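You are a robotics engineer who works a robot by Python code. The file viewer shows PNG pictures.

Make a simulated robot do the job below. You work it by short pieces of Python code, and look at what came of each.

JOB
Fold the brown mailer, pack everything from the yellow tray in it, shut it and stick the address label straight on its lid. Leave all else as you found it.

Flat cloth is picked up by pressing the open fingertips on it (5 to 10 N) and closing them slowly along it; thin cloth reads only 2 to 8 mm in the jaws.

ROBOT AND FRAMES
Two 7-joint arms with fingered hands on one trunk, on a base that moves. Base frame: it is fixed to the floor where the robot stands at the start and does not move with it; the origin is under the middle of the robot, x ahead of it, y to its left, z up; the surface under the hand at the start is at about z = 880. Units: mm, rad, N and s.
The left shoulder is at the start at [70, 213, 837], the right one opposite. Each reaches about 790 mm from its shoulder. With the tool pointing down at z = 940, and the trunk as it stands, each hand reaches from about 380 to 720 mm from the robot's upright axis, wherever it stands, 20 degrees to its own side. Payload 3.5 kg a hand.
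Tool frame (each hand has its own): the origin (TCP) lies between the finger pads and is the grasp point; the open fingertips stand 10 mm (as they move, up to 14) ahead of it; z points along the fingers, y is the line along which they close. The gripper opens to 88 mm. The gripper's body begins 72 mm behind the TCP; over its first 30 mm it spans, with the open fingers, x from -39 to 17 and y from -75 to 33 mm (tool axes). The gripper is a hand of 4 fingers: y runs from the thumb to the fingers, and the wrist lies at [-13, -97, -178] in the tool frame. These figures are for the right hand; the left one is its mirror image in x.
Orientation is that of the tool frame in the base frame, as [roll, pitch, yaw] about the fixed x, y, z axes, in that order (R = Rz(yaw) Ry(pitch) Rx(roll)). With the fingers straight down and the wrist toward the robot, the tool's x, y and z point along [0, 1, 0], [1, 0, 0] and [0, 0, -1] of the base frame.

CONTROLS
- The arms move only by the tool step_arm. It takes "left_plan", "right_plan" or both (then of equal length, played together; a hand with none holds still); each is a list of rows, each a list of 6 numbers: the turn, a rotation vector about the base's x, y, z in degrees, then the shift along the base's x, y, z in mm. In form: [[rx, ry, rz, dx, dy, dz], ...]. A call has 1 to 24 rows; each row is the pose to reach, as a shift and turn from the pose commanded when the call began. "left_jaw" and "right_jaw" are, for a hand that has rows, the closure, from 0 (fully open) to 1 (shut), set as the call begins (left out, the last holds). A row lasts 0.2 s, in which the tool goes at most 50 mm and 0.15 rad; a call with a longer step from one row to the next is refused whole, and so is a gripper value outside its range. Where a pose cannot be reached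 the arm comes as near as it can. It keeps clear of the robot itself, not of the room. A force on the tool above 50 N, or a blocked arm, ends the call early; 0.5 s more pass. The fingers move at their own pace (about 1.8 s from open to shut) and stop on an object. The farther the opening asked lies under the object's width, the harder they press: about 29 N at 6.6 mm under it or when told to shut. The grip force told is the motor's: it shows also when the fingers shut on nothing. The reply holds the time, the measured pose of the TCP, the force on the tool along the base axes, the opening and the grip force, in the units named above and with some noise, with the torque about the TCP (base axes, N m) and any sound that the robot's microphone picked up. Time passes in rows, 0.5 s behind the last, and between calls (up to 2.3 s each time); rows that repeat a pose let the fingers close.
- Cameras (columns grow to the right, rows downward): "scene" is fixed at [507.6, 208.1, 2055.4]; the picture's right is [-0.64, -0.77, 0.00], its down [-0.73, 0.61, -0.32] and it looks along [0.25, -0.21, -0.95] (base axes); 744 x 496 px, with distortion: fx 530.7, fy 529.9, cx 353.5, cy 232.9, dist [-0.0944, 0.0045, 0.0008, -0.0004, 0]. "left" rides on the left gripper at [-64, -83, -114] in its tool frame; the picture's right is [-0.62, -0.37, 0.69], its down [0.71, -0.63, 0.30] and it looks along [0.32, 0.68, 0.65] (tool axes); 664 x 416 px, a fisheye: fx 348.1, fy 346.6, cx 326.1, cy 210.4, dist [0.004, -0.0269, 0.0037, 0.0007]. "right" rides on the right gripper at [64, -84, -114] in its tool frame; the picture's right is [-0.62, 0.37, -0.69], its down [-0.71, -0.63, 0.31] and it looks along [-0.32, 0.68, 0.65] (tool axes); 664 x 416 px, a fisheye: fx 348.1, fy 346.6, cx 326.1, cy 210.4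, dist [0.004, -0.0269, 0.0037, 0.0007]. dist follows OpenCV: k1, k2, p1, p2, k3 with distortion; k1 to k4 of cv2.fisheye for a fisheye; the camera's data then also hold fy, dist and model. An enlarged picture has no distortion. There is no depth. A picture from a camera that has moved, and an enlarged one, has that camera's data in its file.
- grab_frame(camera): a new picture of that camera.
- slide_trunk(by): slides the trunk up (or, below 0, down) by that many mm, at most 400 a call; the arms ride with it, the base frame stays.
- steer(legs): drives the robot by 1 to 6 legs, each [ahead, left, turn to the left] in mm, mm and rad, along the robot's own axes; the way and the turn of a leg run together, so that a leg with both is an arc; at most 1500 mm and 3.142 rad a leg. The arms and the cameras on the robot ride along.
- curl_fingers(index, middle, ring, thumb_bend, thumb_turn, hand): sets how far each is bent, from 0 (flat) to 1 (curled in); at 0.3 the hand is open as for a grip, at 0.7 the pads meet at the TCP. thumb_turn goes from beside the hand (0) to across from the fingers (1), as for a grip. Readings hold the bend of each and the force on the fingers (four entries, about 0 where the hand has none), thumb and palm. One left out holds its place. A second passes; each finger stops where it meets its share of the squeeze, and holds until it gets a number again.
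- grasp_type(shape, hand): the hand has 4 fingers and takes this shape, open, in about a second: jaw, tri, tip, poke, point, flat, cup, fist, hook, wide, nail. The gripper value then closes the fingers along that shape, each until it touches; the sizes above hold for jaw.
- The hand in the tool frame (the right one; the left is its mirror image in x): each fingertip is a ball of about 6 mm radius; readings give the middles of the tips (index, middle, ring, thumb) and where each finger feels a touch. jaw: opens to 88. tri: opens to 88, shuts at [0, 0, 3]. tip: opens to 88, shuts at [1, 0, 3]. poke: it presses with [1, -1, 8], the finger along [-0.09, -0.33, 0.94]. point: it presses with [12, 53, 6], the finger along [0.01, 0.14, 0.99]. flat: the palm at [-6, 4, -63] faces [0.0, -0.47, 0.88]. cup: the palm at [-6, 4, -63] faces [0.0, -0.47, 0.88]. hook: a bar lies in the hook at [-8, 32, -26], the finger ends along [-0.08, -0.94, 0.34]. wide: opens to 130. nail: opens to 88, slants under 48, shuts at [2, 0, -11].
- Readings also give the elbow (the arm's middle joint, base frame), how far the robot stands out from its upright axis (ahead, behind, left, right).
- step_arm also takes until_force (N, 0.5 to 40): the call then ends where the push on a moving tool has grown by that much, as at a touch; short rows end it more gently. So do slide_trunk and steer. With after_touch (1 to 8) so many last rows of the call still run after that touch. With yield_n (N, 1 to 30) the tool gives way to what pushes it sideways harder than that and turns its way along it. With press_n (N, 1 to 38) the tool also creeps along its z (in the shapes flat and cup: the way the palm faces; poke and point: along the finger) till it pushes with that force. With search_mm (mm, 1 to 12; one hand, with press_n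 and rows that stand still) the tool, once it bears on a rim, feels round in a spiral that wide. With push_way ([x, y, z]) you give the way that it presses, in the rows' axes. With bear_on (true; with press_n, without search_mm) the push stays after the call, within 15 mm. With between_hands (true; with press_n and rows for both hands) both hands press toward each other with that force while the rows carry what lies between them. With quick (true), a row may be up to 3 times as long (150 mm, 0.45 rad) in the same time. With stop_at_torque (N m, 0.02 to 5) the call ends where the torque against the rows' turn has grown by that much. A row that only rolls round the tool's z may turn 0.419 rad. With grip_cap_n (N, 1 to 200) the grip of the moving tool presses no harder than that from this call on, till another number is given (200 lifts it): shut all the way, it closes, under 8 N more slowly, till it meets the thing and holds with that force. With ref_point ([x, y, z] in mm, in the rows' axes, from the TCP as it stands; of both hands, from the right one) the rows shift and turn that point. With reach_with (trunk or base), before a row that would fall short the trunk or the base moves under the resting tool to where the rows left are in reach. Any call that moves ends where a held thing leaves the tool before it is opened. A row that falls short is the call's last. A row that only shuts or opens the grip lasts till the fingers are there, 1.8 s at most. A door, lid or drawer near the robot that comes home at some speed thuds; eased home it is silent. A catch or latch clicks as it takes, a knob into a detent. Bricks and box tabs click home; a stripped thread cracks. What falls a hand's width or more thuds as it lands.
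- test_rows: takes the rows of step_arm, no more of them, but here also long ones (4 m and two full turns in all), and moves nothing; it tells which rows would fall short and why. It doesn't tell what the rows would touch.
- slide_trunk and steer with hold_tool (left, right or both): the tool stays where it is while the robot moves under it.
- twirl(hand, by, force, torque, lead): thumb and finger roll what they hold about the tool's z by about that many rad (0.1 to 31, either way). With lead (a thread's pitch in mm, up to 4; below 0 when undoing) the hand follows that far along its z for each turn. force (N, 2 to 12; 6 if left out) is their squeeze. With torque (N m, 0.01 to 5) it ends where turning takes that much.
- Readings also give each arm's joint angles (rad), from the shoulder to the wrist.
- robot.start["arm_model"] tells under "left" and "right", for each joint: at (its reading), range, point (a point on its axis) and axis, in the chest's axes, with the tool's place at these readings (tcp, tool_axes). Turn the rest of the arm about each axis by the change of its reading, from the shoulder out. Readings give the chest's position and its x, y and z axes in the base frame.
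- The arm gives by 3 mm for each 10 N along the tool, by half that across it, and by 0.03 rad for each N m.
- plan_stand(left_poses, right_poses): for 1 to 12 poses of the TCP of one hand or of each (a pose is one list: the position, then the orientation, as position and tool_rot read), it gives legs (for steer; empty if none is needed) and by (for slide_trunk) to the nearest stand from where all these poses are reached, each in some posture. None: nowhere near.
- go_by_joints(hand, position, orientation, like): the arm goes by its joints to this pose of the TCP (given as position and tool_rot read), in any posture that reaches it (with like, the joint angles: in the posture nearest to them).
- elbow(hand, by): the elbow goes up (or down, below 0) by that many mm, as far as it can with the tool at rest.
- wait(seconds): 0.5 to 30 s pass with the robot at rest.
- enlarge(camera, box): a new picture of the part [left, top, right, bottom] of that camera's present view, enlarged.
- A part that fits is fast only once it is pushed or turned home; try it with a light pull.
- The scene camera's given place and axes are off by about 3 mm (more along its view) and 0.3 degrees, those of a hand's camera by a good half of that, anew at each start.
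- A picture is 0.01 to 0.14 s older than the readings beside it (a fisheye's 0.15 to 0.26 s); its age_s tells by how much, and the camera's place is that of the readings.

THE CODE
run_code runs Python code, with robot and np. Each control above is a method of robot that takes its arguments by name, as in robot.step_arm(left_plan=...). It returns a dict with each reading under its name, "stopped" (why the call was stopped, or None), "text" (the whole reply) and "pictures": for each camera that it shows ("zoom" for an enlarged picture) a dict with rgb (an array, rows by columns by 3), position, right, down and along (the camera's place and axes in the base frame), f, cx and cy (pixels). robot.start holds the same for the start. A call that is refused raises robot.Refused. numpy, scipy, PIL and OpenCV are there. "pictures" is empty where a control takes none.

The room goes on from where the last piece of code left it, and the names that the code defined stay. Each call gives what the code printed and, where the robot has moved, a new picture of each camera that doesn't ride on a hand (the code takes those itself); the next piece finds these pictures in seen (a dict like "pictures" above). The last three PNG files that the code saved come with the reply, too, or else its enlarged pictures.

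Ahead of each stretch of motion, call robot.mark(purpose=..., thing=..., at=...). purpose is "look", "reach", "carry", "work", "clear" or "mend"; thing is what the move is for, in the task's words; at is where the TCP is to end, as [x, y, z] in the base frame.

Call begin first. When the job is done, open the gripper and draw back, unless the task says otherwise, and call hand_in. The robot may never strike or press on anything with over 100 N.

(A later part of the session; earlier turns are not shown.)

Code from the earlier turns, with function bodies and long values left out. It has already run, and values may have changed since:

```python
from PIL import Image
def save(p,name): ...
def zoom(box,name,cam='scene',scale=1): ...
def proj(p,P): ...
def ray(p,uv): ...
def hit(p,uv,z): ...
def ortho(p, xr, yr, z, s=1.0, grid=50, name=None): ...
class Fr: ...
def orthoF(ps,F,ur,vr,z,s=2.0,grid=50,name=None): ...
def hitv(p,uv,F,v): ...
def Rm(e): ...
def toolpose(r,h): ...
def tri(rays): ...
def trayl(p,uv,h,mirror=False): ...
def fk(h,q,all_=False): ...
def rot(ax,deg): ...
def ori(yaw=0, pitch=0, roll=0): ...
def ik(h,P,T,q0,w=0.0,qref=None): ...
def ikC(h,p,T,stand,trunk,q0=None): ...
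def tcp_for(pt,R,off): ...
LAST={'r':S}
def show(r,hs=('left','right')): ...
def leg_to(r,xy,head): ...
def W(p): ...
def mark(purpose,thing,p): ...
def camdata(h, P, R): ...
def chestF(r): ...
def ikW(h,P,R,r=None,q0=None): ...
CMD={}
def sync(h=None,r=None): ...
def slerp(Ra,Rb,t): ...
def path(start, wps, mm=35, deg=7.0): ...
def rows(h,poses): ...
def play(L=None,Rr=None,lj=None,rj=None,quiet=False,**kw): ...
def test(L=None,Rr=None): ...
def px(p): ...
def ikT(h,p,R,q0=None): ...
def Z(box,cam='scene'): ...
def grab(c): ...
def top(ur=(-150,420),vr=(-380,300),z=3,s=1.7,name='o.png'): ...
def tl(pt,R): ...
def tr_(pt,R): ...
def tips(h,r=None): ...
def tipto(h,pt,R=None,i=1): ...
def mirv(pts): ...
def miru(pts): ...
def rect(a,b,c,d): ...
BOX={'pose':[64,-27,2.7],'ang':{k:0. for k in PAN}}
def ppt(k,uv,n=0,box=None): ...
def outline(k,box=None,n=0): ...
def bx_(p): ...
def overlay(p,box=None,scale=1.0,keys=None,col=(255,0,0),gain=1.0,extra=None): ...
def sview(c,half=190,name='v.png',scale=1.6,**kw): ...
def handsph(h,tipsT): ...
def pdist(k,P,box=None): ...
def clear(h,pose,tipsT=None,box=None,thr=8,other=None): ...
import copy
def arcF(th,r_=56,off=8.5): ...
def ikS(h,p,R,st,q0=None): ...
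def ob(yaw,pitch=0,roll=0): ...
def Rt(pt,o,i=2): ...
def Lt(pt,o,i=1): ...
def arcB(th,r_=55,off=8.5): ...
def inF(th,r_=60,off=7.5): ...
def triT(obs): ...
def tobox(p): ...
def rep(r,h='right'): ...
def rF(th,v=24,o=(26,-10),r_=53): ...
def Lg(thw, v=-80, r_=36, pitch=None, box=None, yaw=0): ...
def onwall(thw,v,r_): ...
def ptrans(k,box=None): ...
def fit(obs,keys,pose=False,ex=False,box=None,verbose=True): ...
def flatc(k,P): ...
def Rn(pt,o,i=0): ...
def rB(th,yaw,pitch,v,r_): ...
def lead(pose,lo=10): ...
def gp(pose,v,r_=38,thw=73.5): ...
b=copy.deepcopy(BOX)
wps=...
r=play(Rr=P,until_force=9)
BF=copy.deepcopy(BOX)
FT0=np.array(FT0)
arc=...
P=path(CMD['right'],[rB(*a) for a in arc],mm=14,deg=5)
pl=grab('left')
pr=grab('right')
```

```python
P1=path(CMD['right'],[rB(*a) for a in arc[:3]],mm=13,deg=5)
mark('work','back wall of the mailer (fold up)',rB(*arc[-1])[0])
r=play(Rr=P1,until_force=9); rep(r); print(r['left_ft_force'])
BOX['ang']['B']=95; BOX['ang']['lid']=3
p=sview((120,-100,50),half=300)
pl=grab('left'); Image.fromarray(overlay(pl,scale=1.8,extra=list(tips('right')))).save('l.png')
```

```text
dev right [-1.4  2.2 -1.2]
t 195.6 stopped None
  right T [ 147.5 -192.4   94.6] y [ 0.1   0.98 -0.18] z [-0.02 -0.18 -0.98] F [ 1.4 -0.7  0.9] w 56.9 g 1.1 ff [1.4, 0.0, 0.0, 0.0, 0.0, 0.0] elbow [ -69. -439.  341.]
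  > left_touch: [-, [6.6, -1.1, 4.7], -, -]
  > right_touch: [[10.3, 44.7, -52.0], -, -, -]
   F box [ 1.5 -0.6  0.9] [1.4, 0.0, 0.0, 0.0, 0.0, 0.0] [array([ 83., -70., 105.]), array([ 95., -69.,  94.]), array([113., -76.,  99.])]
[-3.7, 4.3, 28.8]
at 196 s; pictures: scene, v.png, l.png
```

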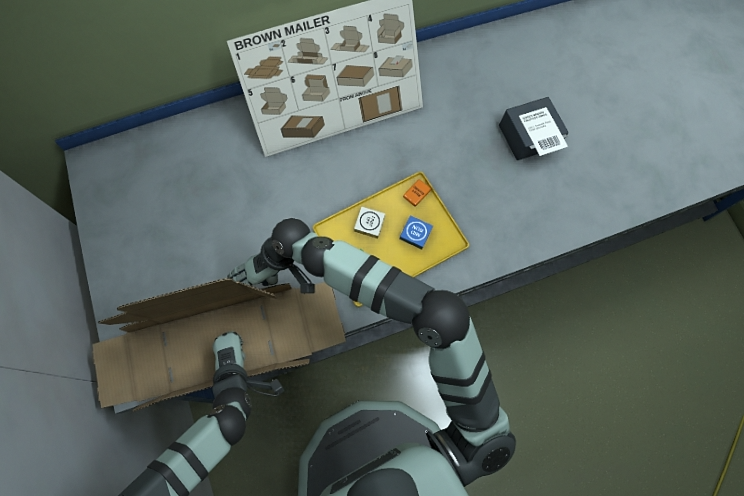

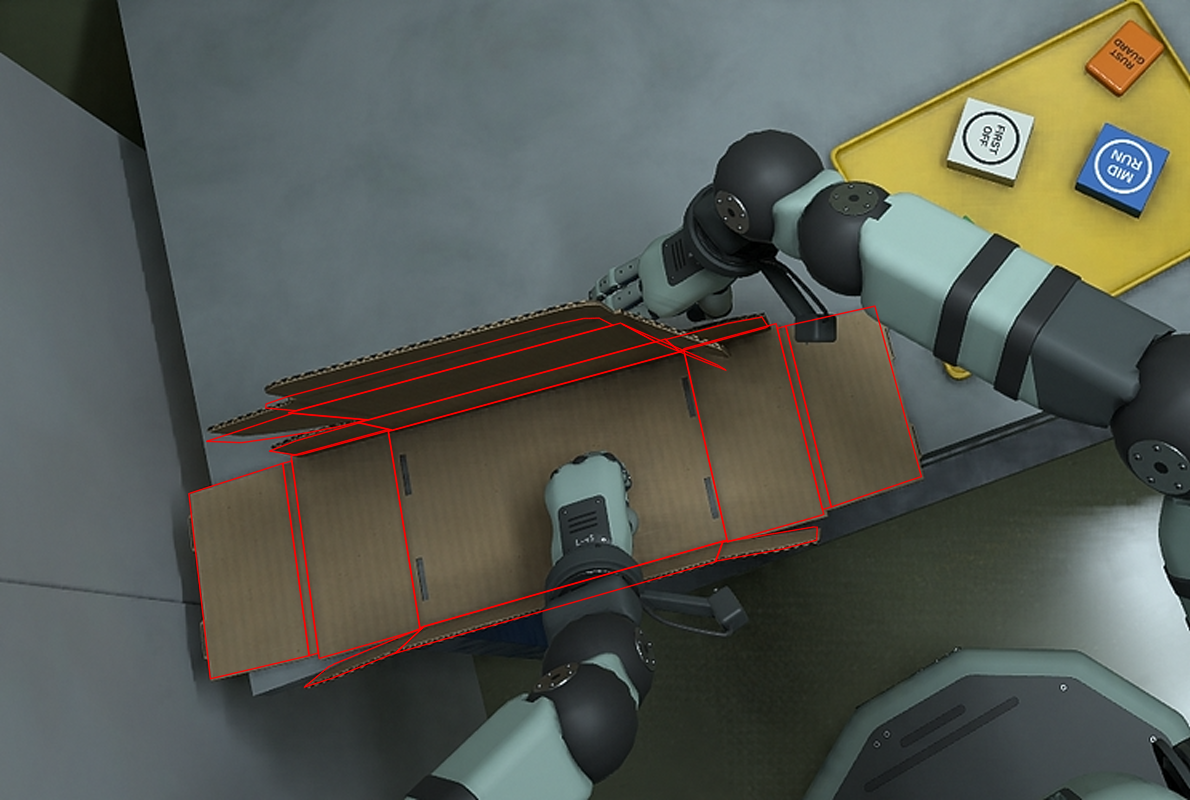

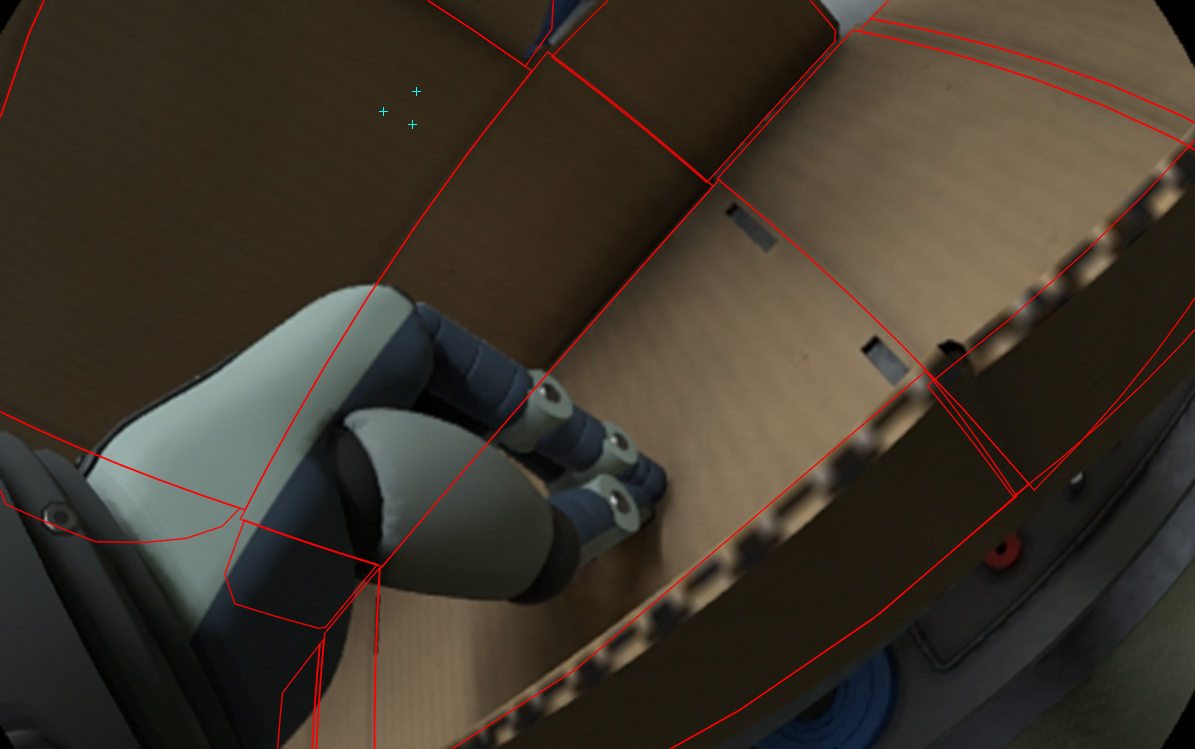

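```python
arc2=[(110,88,-10,-74,98),(122,88,-10,-72,95),(129,88,-10,-72,93),(136,88,-10,-72,92)]
P2=path(CMD['right'],[rB(*a) for a in arc2],mm=11,deg=5)
r=play(Rr=P2,until_force=5); rep(r); print(r['left_ft_force'],r['left_finger forces'])
BOX['ang']['B']=134; BOX['ang']['lid']=0
p=sview((120,-100,50),half=300)
pl=grab('left'); Image.fromarray(overlay(pl,scale=1.8,extra=list(tips('right')),gain=1.5)).save('l.png')
pr=grab('right'); Image.fromarray(overlay(pr,scale=1.8,extra=list(tips('right')),gain=1.3)).save('r.png')
```

```text
t 199.2 stopped stopped in row 9 (right hand): the force on the tool changed by as much as was asked; the commanded pose now lies on the row's line, as far along as the tool got
  right T [  90.8 -183.4   71.2] y [ 0.11  0.98 -0.16] z [-0.02 -0.16 -0.99] F [3.  1.6 5.7] w 52.2 g 2.6 ff [6.4, 0.0, 0.0, 0.0, 0.0, 0.0] elbow [ -89. -457.  356.]
  > left_touch: [-, [6.3, -1.4, 5.7], -, -]
  > right_touch: [[14.2, 83.3, -19.1], -, -, -]
   F box [2.9 1.8 5.7] [6.4, 0.0, 0.0, 0.0, 0.0, 0.0] [array([ 18., -71.,  78.]), array([ 38., -64.,  72.]), array([ 57., -72.,  78.])]
[-2.7, 3.6, 28.7] [0.0, 44.3, 0.0, 0.1, 0.1, 0.0]
at 199 s; pictures: scene, v.png, l.png, r.png
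```

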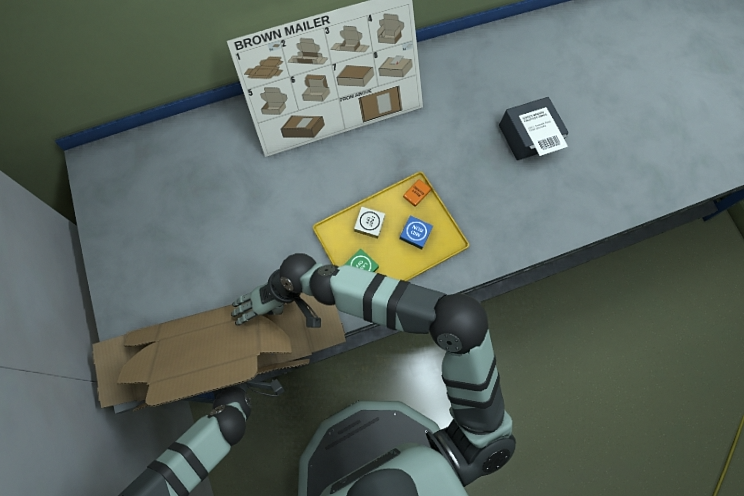

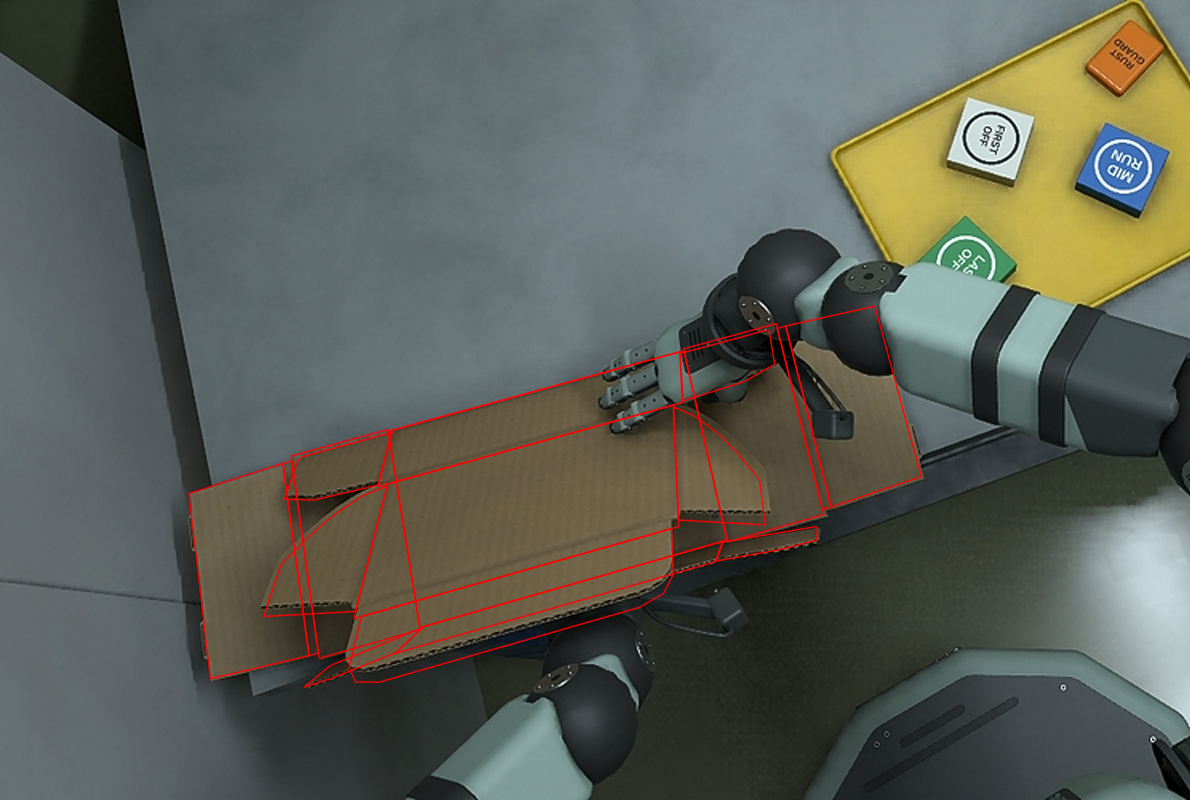

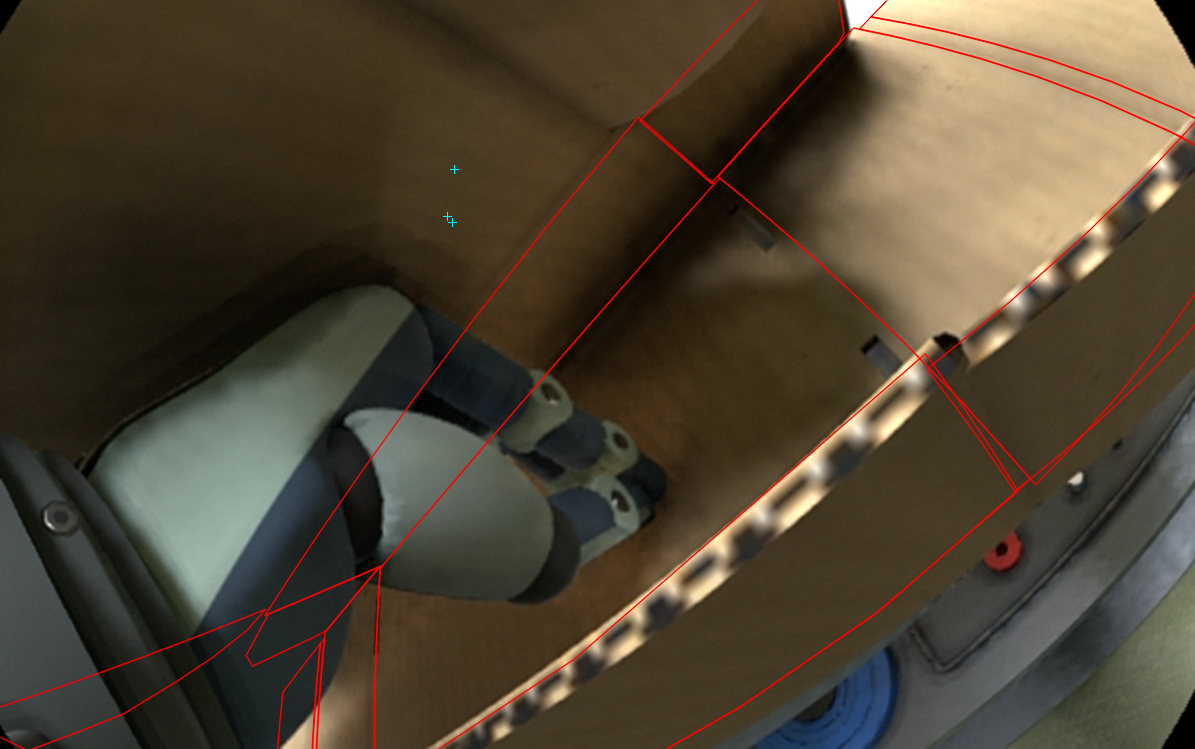

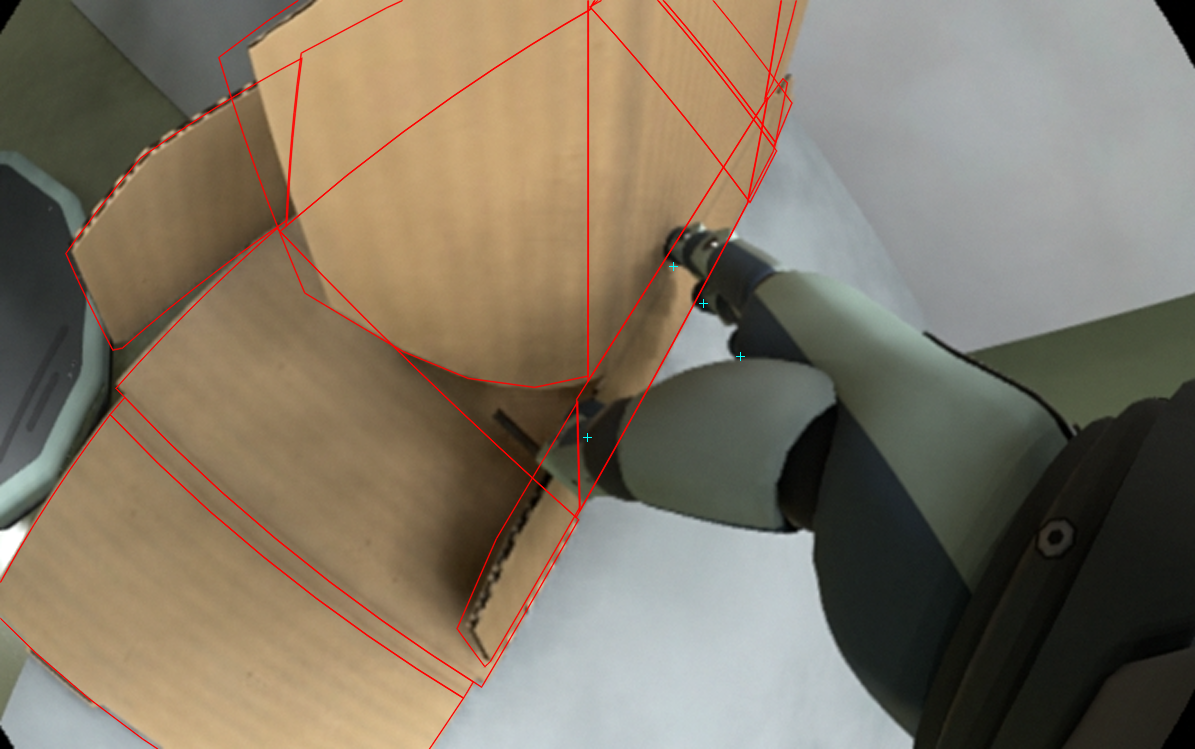

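```python
P3=path(CMD['right'],[rB(141,88,-10,-72,92)],mm=4,deg=5)
r=play(Rr=P3,until_force=4.5); rep(r); print(r['left_ft_force'],r['left_finger forces'])
pr=grab('right'); Image.fromarray(overlay(pr,scale=1.8,extra=list(tips('right')),gain=1.3)).save('r.png')
pl=grab('left'); Image.fromarray(overlay(pl,scale=1.8,extra=list(tips('right')),gain=1.5)).save('l.png')
```

```text
t 200.4 stopped stopped in row 3 (right hand): the force on the tool changed by as much as was asked; the commanded pose now lies on the row's line, as far along as the tool got
  right T [  91.9 -186.7   69.5] y [ 0.11  0.98 -0.17] z [-0.02 -0.16 -0.99] F [6.  0.1 4.3] w 54.1 g 3.5 ff [6.6, 0.1, 0.1, 0.0, 0.0, 0.0] elbow [ -88. -459.  361.]
  > left_touch: [-, [5.5, -0.5, 5.2], -, -]
  > right_touch: [[15.3, 83.2, -20.3], -, -, -]
   F box [6.  0.5 4.3] [6.6, 0.1, 0.1, 0.0, 0.0, 0.0] [array([ 19., -70.,  78.]), array([ 39., -67.,  70.]), array([ 58., -75.,  76.])]
[-5.1, 5.2, 28.1] [0.0, 43.4, 0.1, 0.1, 0.0, 0.0]
at 200 s; pictures: scene, r.png, l.png
```

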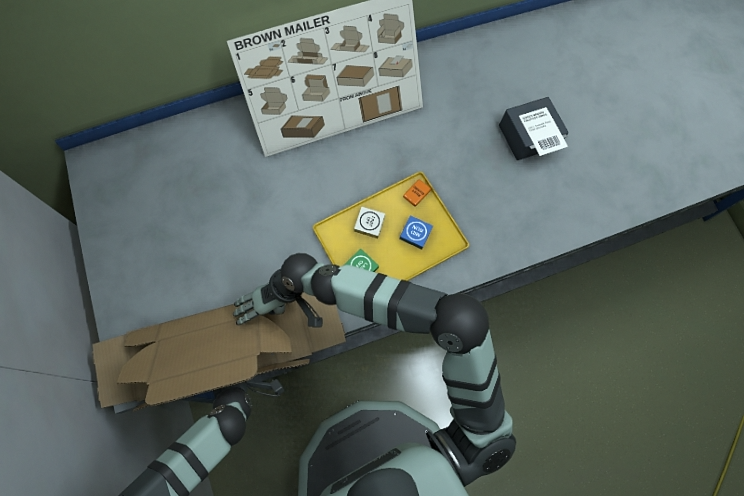

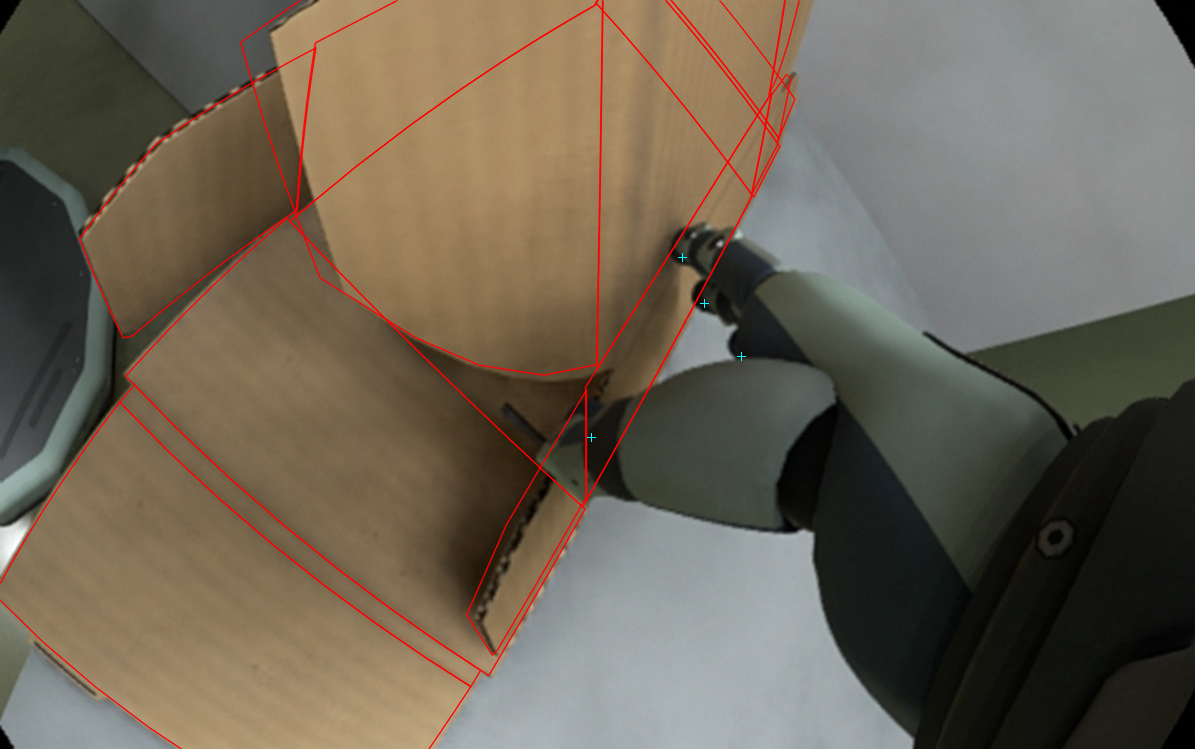

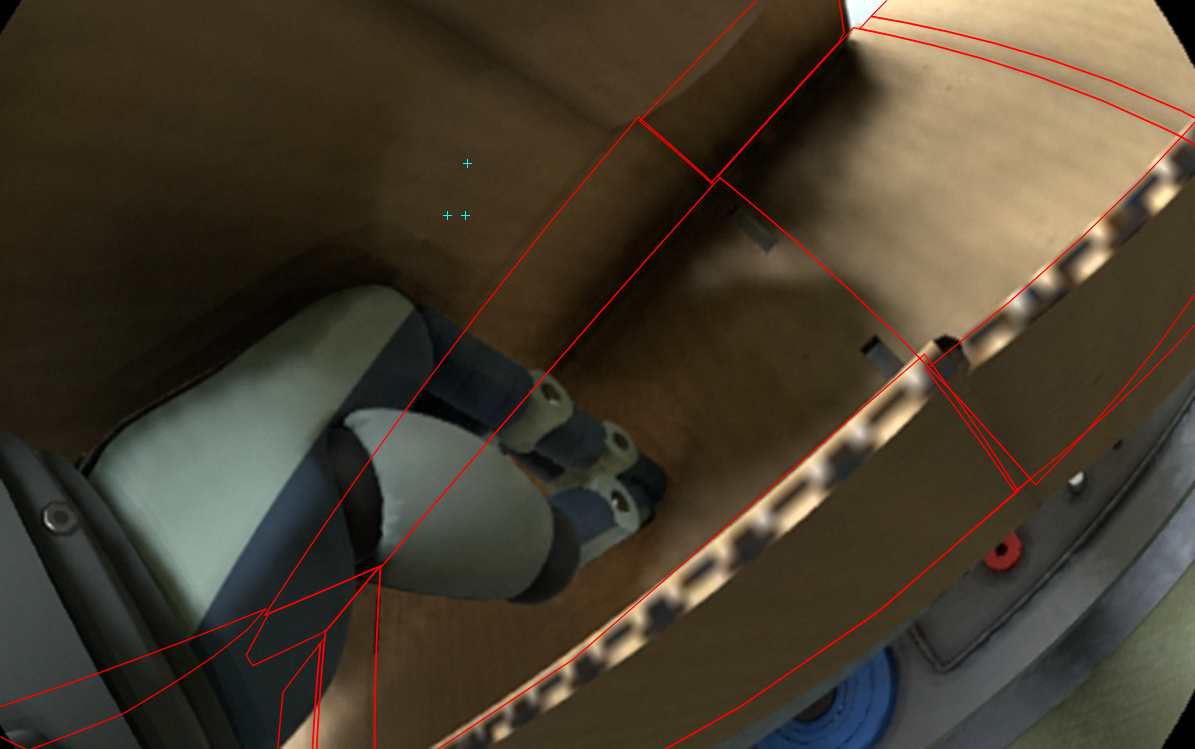

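```python
back=[(118,88,-10,-74,98),(100,88,-10,-76,100),(84,88,-8,-78,100),(70,88,-4,-80,100),(58,88,0,-84,98),(48,88,0,-92,92)]
P=path(CMD['right'],[rB(*a) for a in back],mm=22,deg=6)
mark('clear','back wall of the mailer',P[-1][0])
r=play(Rr=P); rep(r); sync('right')
BOX['ang']['B']=60; BOX['ang']['lid']=0
p=sview((120,-100,50),half=300)
pl=grab('left'); Image.fromarray(overlay(pl,scale=1.8,extra=list(tips('right')))).save('l.png')
pr=grab('right'); Image.fromarray(overlay(pr,scale=1.8,extra=list(tips('right')),gain=1.3)).save('r.png')
```

```text
   dev right [-4.2  1.3 -0.9]
t 203.1 stopped None
  right T [ 211.8 -211.7   42.7] y [ 0.08  1.   -0.02] z [ 0.   -0.02 -1.  ] F [ 0.   0.2 -0.3] w 53.1 g 0.1 ff [0.1, 0.1, 0.1, 0.0, 0.1, 0.0] elbow [ -27. -459.  283.]
  > left_touch: [-, [6.1, -0.1, 5.4], -, -]
   F box [ 0.   0.2 -0.3] [0.1, 0.1, 0.1, 0.0, 0.1, 0.0] [array([139., -90.,  62.]), array([157., -84.,  57.]), array([176., -92.,  61.])]
at 203 s; pictures: scene, v.png, l.png, r.png
```

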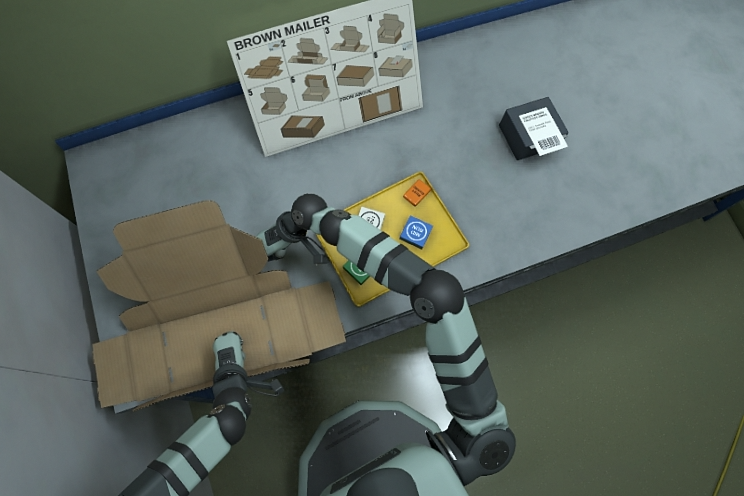

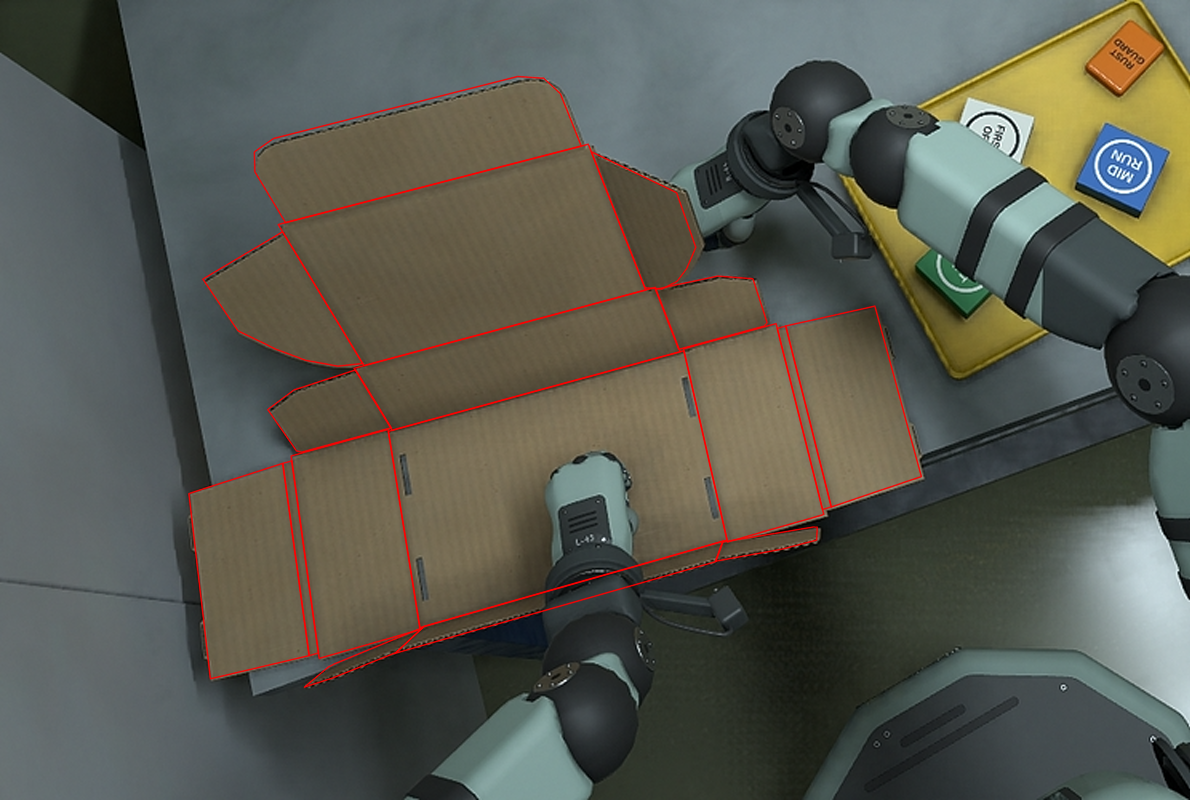

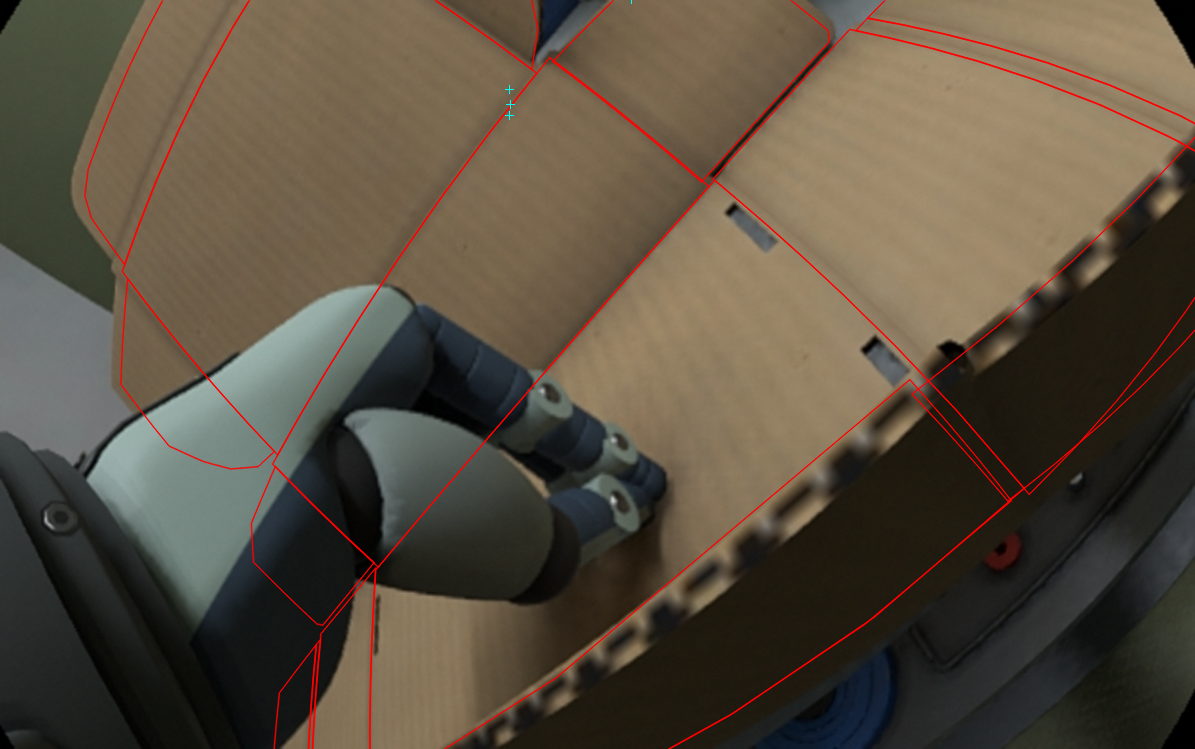

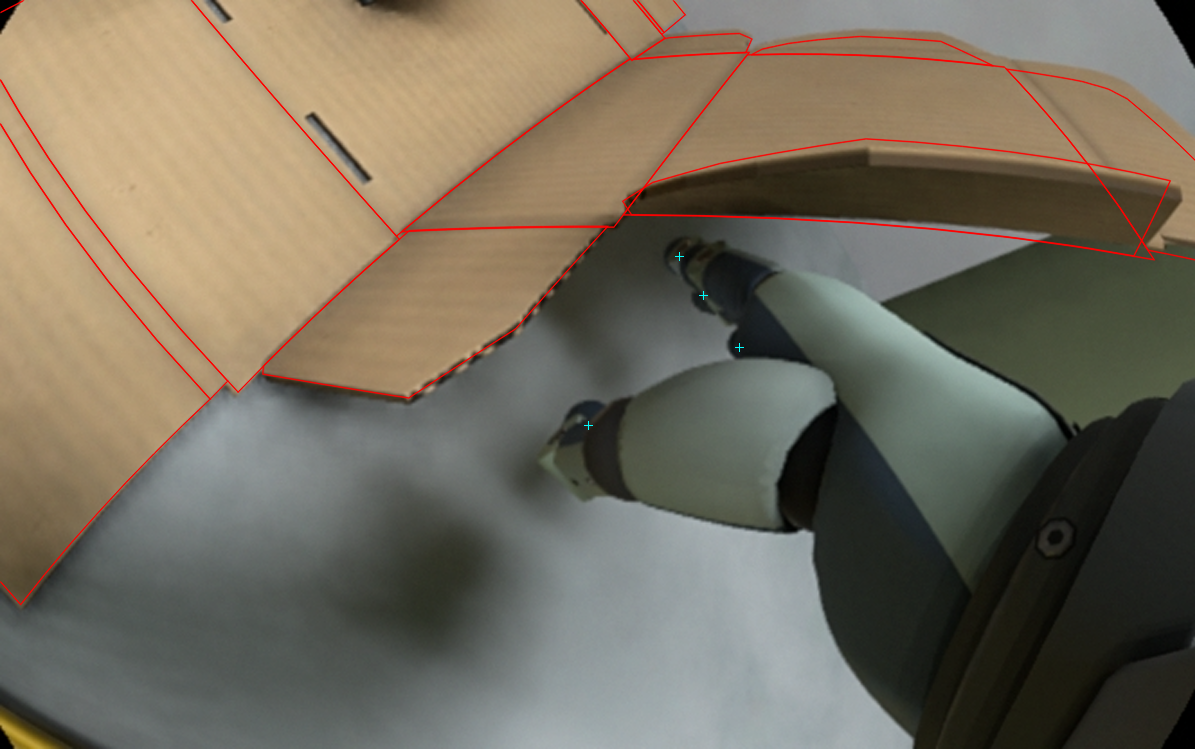

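```python
BOX['ang']['lid']=2; BOX['ang']['dR']=30
FT0=np.array(LAST['r']['right_fingertips']); print(FT0)
def earpt(fb,side,th,al,r_,l,off=8):
    # fb=+1 back,-1 front ; side=-1 right,+1 left
    t=np.radians(th); a=np.radians(al); H=np.array([fb*(76.5+r_*np.cos(t)),side*115,1.5+r_*np.sin(t)]); n=np.array([-fb*np.sin(t),0,np.cos(t)]); o=np.array([0,side,0.])
    return H+l*(o*np.cos(a)+n*np.sin(a))-off*(-o*np.sin(a)+n*np.cos(a))
def bstate(**k):
    b=copy.deepcopy(BOX); b['ang'].update(k); return b
EB=[(60,-12,38,52,88,-8,0),(66,10,38,52,88,-8,0),(72,35,36,54,86,-8,0),(71,60,33,58,80,-8,0),(67,85,30,60,72,-8,0),(64,105,29,46,64,-8,1),(63,128,29,48,56,-8,1)]
for th,al,r_,l,yw,pt,i in EB:
    q=earpt(1,-1,th,al,r_,l); w=Rn(q,(yw,pt),i); b=bstate(B=th,eBR=max(al,0)); s=ikT('right',*w)
    print(al,q.round(0),w[0].round(0),clear('right',w,FT0,b,thr=6,other=('left',CMD['left'])),np.round(s[1],1))
print()
EF=[(73,-18,42,52,88,-10,2),(78,10,42,52,90,-10,2),(82,35,40,54,94,-10,2),(81,60,38,58,100,-10,2),(78,85,36,60,106,-10,2),(75,105,36,46,112,-12,1),(74,126,36,48,116,-14,1)]
for th,al,r_,l,yw,pt,i in EF:
    q=earpt(-1,-1,th,al,r_,l); w=Rn(q,(yw,pt),i); b=bstate(F=th,eFR=max(al,-7),eBR=62); s=ikT('right',*w)
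    print(al,q.round(0),w[0].round(0),clear('right',w,FT0,b,thr=6,other=('left',CMD['left'])),np.round(s[1],1),s[0].round(2))
    
```

```text
[[  9.2  82.6 -21.1]
 [ -8.7  89.  -15.9]
 [-28.3  81.1 -19.9]
 [  2.6  16.1  -8.9]]
-12 [ 112. -164.   25.] [ 177. -285.   16.] {'eBR:idx': -2} 0.0
10 [  91. -168.   37.] [ 156. -287.   27.] {'eBR:idx': -5} 0.0
35 [  64. -164.   43.] [ 127. -282.   34.] {'eBR:idx': 1} 0.0
60 [  44. -151.   48.] [  98. -267.   38.] {'eBR:idx': 0} 0.0
85 [  34. -128.   52.] [  79. -241.   43.] {'eBR:idx': 0, 'eBR:mid': 2} 0.0
105 [  47. -111.   48.] [  64. -216.   45.] {'eBR:idx': 3, 'eBR:mid': 0} 0.0
128 [ 52. -92.  47.] [  60. -189.   43.] {'eBR:mid': 1} 0.0

-18 [-111. -162.   35.] [ -82. -262.   29.] {'eFR:ring': 2} 0.0 [ 2.62  0.55  1.02  2.4   0.52 -0.36 -0.86]
10 [ -84. -168.   43.] [ -53. -271.   37.] {'eFR:ring': -1} 0.0 [ 2.82  0.42  0.66  2.31  0.2  -0.46 -0.95]
35 [ -58. -164.   45.] [ -20. -271.   39.] {'eFR:ring': 0} 0.0 [ 2.76  0.4   0.62  2.19  0.17 -0.55 -1.08]
60 [ -37. -151.   46.] [  10. -262.   41.] {'eFR:ring': 1} 0.0 [ 2.68  0.34  0.6   2.03  0.13 -0.65 -1.21]
85 [ -26. -128.   49.] [  32. -242.   43.] {'eFR:mid': 1, 'eFR:ring': 1} 0.0 [ 2.6   0.27  0.61  1.88  0.08 -0.74 -1.28]
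105 [ -41. -111.   48.] [  48. -225.   51.] {'eFR:mid': 0, 'eFR:ring': 5} 0.0 [ 2.56  0.18  0.61  1.74  0.05 -0.86 -1.33]
126 [-45. -93.  48.] [  52. -205.   54.] {'eFR:idx': 4, 'eFR:mid': 1} 0.0 [ 2.54  0.1   0.63  1.64  0.03 -0.92 -1.34]
at 203 s; pictures: none, as the robot has not moved
```

```python
wB=[Rn(earpt(1,-1,th,al,r_,l),(yw,pt),i) for th,al,r_,l,yw,pt,i in EB]
P0=path(CMD['right'],[Rn((126,-140,40),(88,-5),0),wB[0]],mm=24)
P1=path(wB[0],wB[1:],mm=14,deg=5)
test(Rr=P0+P1)
mark('reach','right rear ear of the mailer',wB[0][0])
r=play(Rr=P0,quiet=True)
mark('work','right rear ear of the mailer (fold in)',wB[-1][0])
r=play(Rr=P1,until_force=4.5); rep(r); print(r['left_ft_force'])
BOX['ang']['eBR']=126; BOX['ang']['B']=63
p=sview((100,-100,50),half=220)
pl=grab('left'); Image.fromarray(overlay(pl,scale=1.8,extra=list(tips('right')))).save('l.png')
pr=grab('right'); Image.fromarray(overlay(pr,scale=1.8,extra=list(tips('right')),gain=1.3)).save('r.png')
```

```text
every row is in reach
right fingertips at the last pose, as now bent (base frame): [[809.0, 251.0, 932.0], [825.0, 238.0, 926.0], [829.0, 219.0, 931.0], [755.0, 209.0, 929.0]]
   dev right [ 2.6 -0.4 -1.5]
t 211.9 stopped None
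  right T [  62.2 -189.9   41.9] y [ 0.61  0.78 -0.14] z [-0.08 -0.11 -0.99] F [-0.  -0.4  0. ] w 51.8 g 0.2 ff [0.5, 0.0, 0.1, 0.0, 0.0, 0.1] elbow [-113. -461.  380.]
  > left_touch: [-, [5.6, -1.2, 4.6], -, -]
  > right_touch: [[13.4, 87.6, -19.8], -, -, -]
   F box [-0.  -0.4  0. ] [0.5, 0.0, 0.1, 0.0, 0.0, 0.1] [array([ 34., -87.,  51.]), array([  56., -102.,   41.]), array([  66., -109.,   51.])]
[-2.5, 3.1, 28.7]
at 212 s; pictures: scene, v.png, l.png, r.png
```

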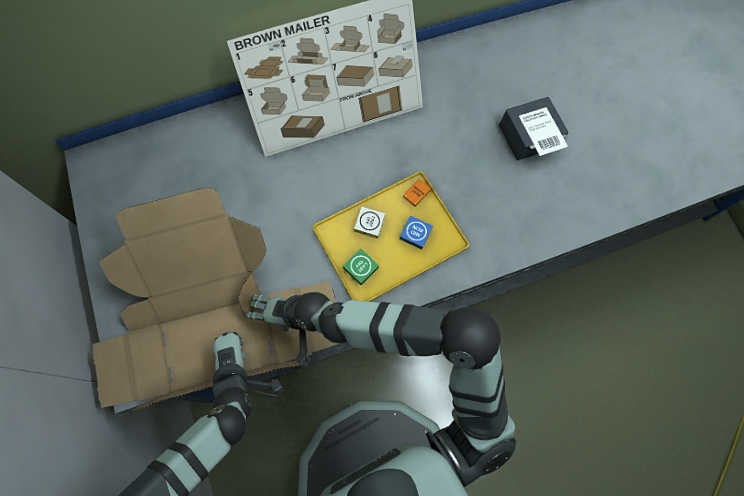

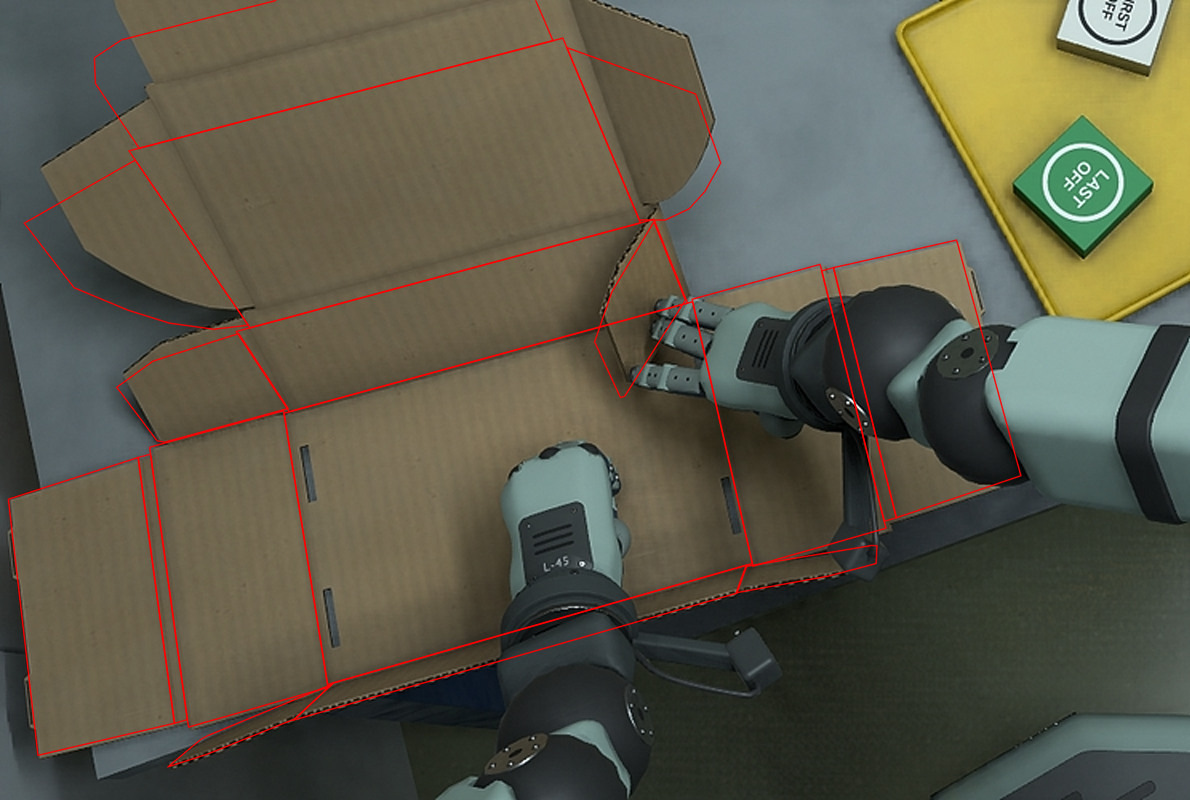

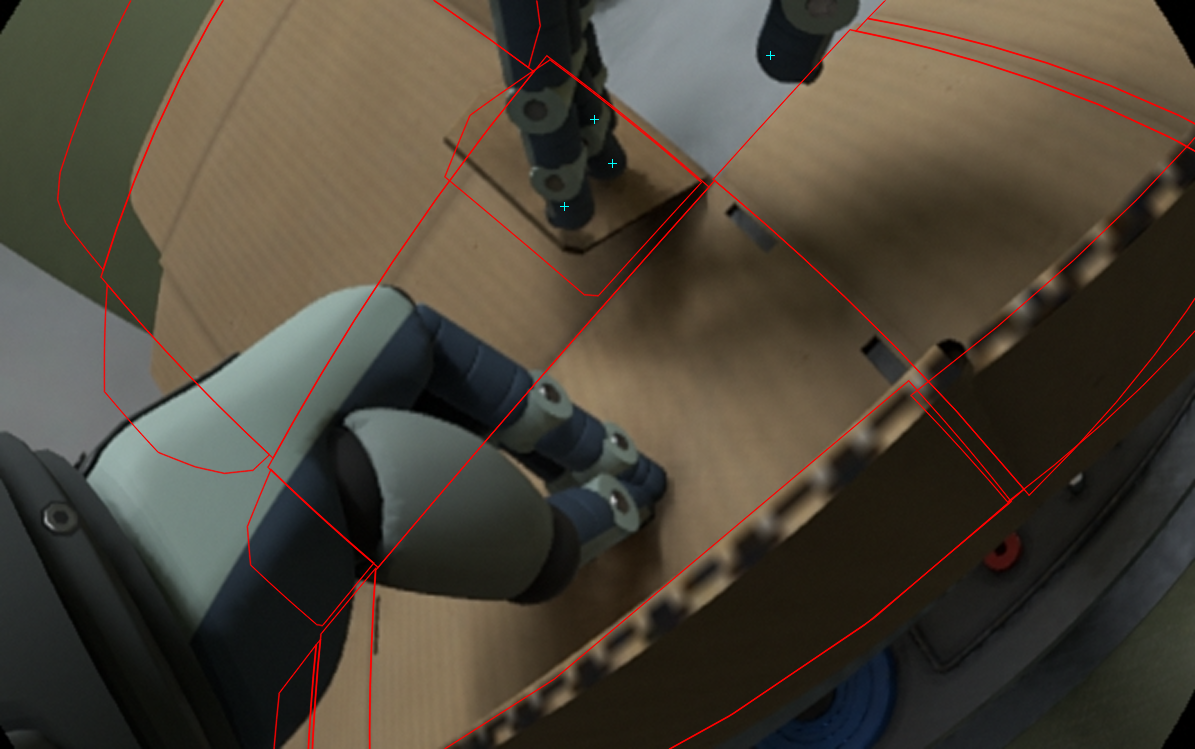

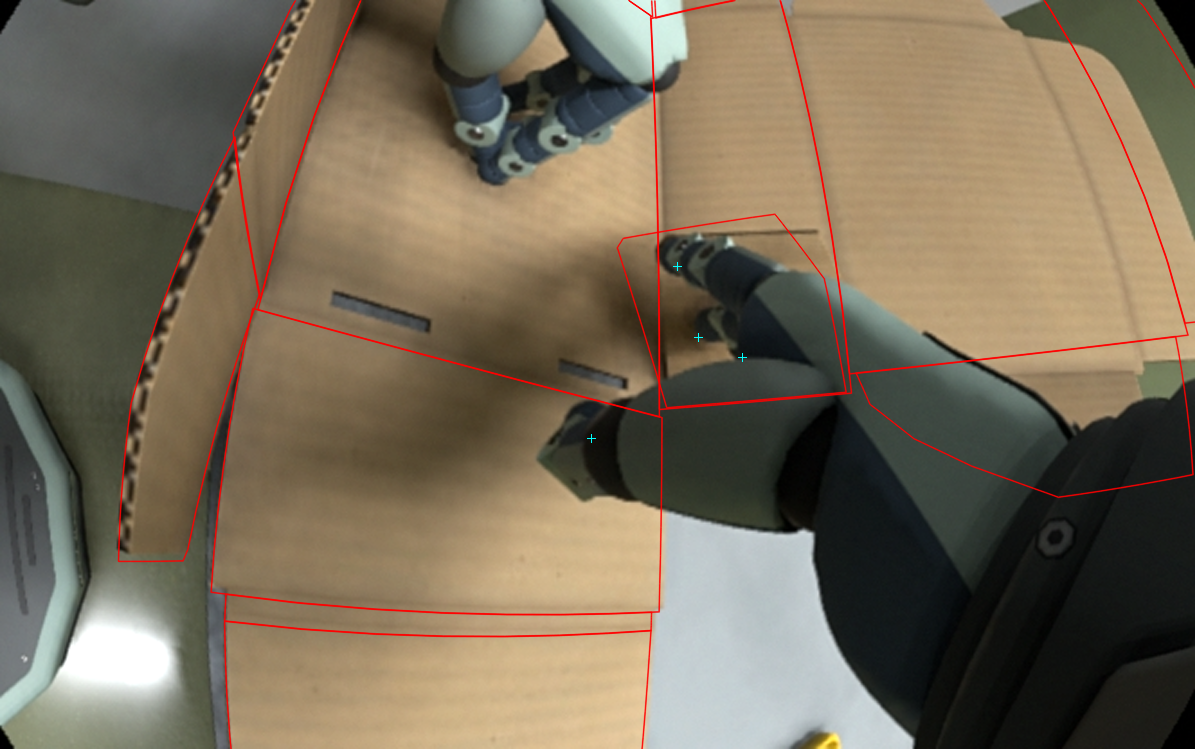

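```python
s=1.8
obs=[(pl,'eBR',(133.5,-188),np.array((447,139))/s),(pl,'eBR',(82.5,-188),np.array((566,250))/s),(pl,'eBR',(79.5,-185),np.array((581,250))/s),
(pr,'eBR',(133.5,-188),np.array((817,232))/s),(p,'B',(151.5,-115.5),np.array((660,204))/1.6),(p,'lid',(151.5,108),np.array((252,308))/1.6),(p,'lid',(300.5,108),np.array((147,86))/1.6),(p,'eBR',(133.5,-188),np.array((603,318))/1.6)]
fit(obs,['B','eBR','lid']); print(LAST['r']['right_fingertips'],[ (k,v) for k,v in LAST['r'].items() if 'bend' in k])
```

```text
{'B': 53.1, 'eBR': 119.3, 'lid': -3.3} [ 77.  -28.5  -4. ] dz,pitch,roll(right up) [0 0 0] res mm [-1.5 -1.   0.3 -0.4  0.3  0.5 -2.2  2.  -5.  -0.6 -0.7  1.4 -3.7 -0.6 -1.2 -0.5]
[[10.4, 81.4, -20.2], [-15.7, 82.0, -9.9], [-28.3, 81.1, -19.9], [2.6, 16.1, -8.9]] [('left_bend', [0.7, 0.72, 0.71, 0.74, 1.0]), ('right_bend', [0.0, 0.06, 0.0, 1.0, 0.83])]
at 212 s; pictures: none, as the robot has not moved
```

```python
sync('right'); p0,R0_=CMD['right']
nud=(p0+rot('z',-4)@np.array([3,10,0]),R0_)
wF=[Rn(earpt(-1,-1,th,al,r_,l),(yw,pt),i) for th,al,r_,l,yw,pt,i in EF]
Pa=[nud,nud]
Pb=path(nud,[Rn((32,-125,51),(64,-8),0)+(20,),Rn((15,-175,50),(74,-9),0),Rn((-50,-208,48),(84,-10),2),Rn((-112,-205,40),(88,-10),2),wF[0]+(22,)],mm=32)
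for w in Pb[2:]: print(clear('right',w,FT0,bstate(B=60,eBR=62),thr=8,other=('left',CMD['left'])),end=' ')
Pc=path(wF[0],wF[1:],mm=14,deg=5)
test(Rr=Pb); test(Rr=Pc)
r=play(Rr=Pa[:1],quiet=True); rep(r); pl0=grab('left')
mark('reach','right front ear of the mailer',wF[0][0])
r=play(Rr=Pb); rep(r)
BOX['ang'].update(B=60,eBR=62,lid=2)
p=sview((60,-100,50),half=240)
Image.fromarray(overlay(pl0,scale=1.8)).save('l0.png')
pl=grab('left'); Image.fromarray(overlay(pl,scale=1.8,extra=list(tips('right')))).save('l.png')
```

```text
{'eBR:idx': 8, 'eBR:mid': -8, 'eBR:ring': 1} {'eBR:idx': -2, 'eBR:mid': 0} {} {} {} {} {'eFR:mid': 4} {} {'eFR:ring': 5} {'eFR:ring': 3} every row is in reach
right fingertips at the last pose, as now bent (base frame): [[610.0, 259.0, 915.0], [633.0, 247.0, 905.0], [645.0, 243.0, 915.0], [587.0, 196.0, 916.0]]
every row is in reach
right fingertips at the last pose, as now bent (base frame): [[715.0, 270.0, 934.0], [741.0, 270.0, 924.0], [753.0, 273.0, 934.0], [725.0, 204.0, 940.0]]
   F box [-0.7 -0.1  0.2] [0.0, 0.7, 0.1, 0.0, 0.1, 0.0] [array([ 39., -78.,  51.]), array([ 51., -86.,  41.]), array([ 71., -99.,  50.])]
   dev right [ 0.  -1.4  2.2]
t 216.3 stopped None
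  right T [ -82.3 -263.6   31.4] y [ 0.1   0.98 -0.18] z [-0.02 -0.18 -0.98] F [-0.3  0.9  0.3] w 51.8 g 0.0 ff [0.1, 0.0, 0.0, 0.0, 0.0, 0.0] elbow [-127. -574.  367.]
  > left_touch: [-, [6.1, -1.9, 5.4], -, -]
   F box [-0.4  0.9  0.3] [0.1, 0.0, 0.0, 0.0, 0.0, 0.0] [array([-150., -162.,   36.]), array([-130., -154.,   32.]), array([-112., -162.,   36.])]
at 216 s; pictures: scene, v.png, l0.png, l.png
```

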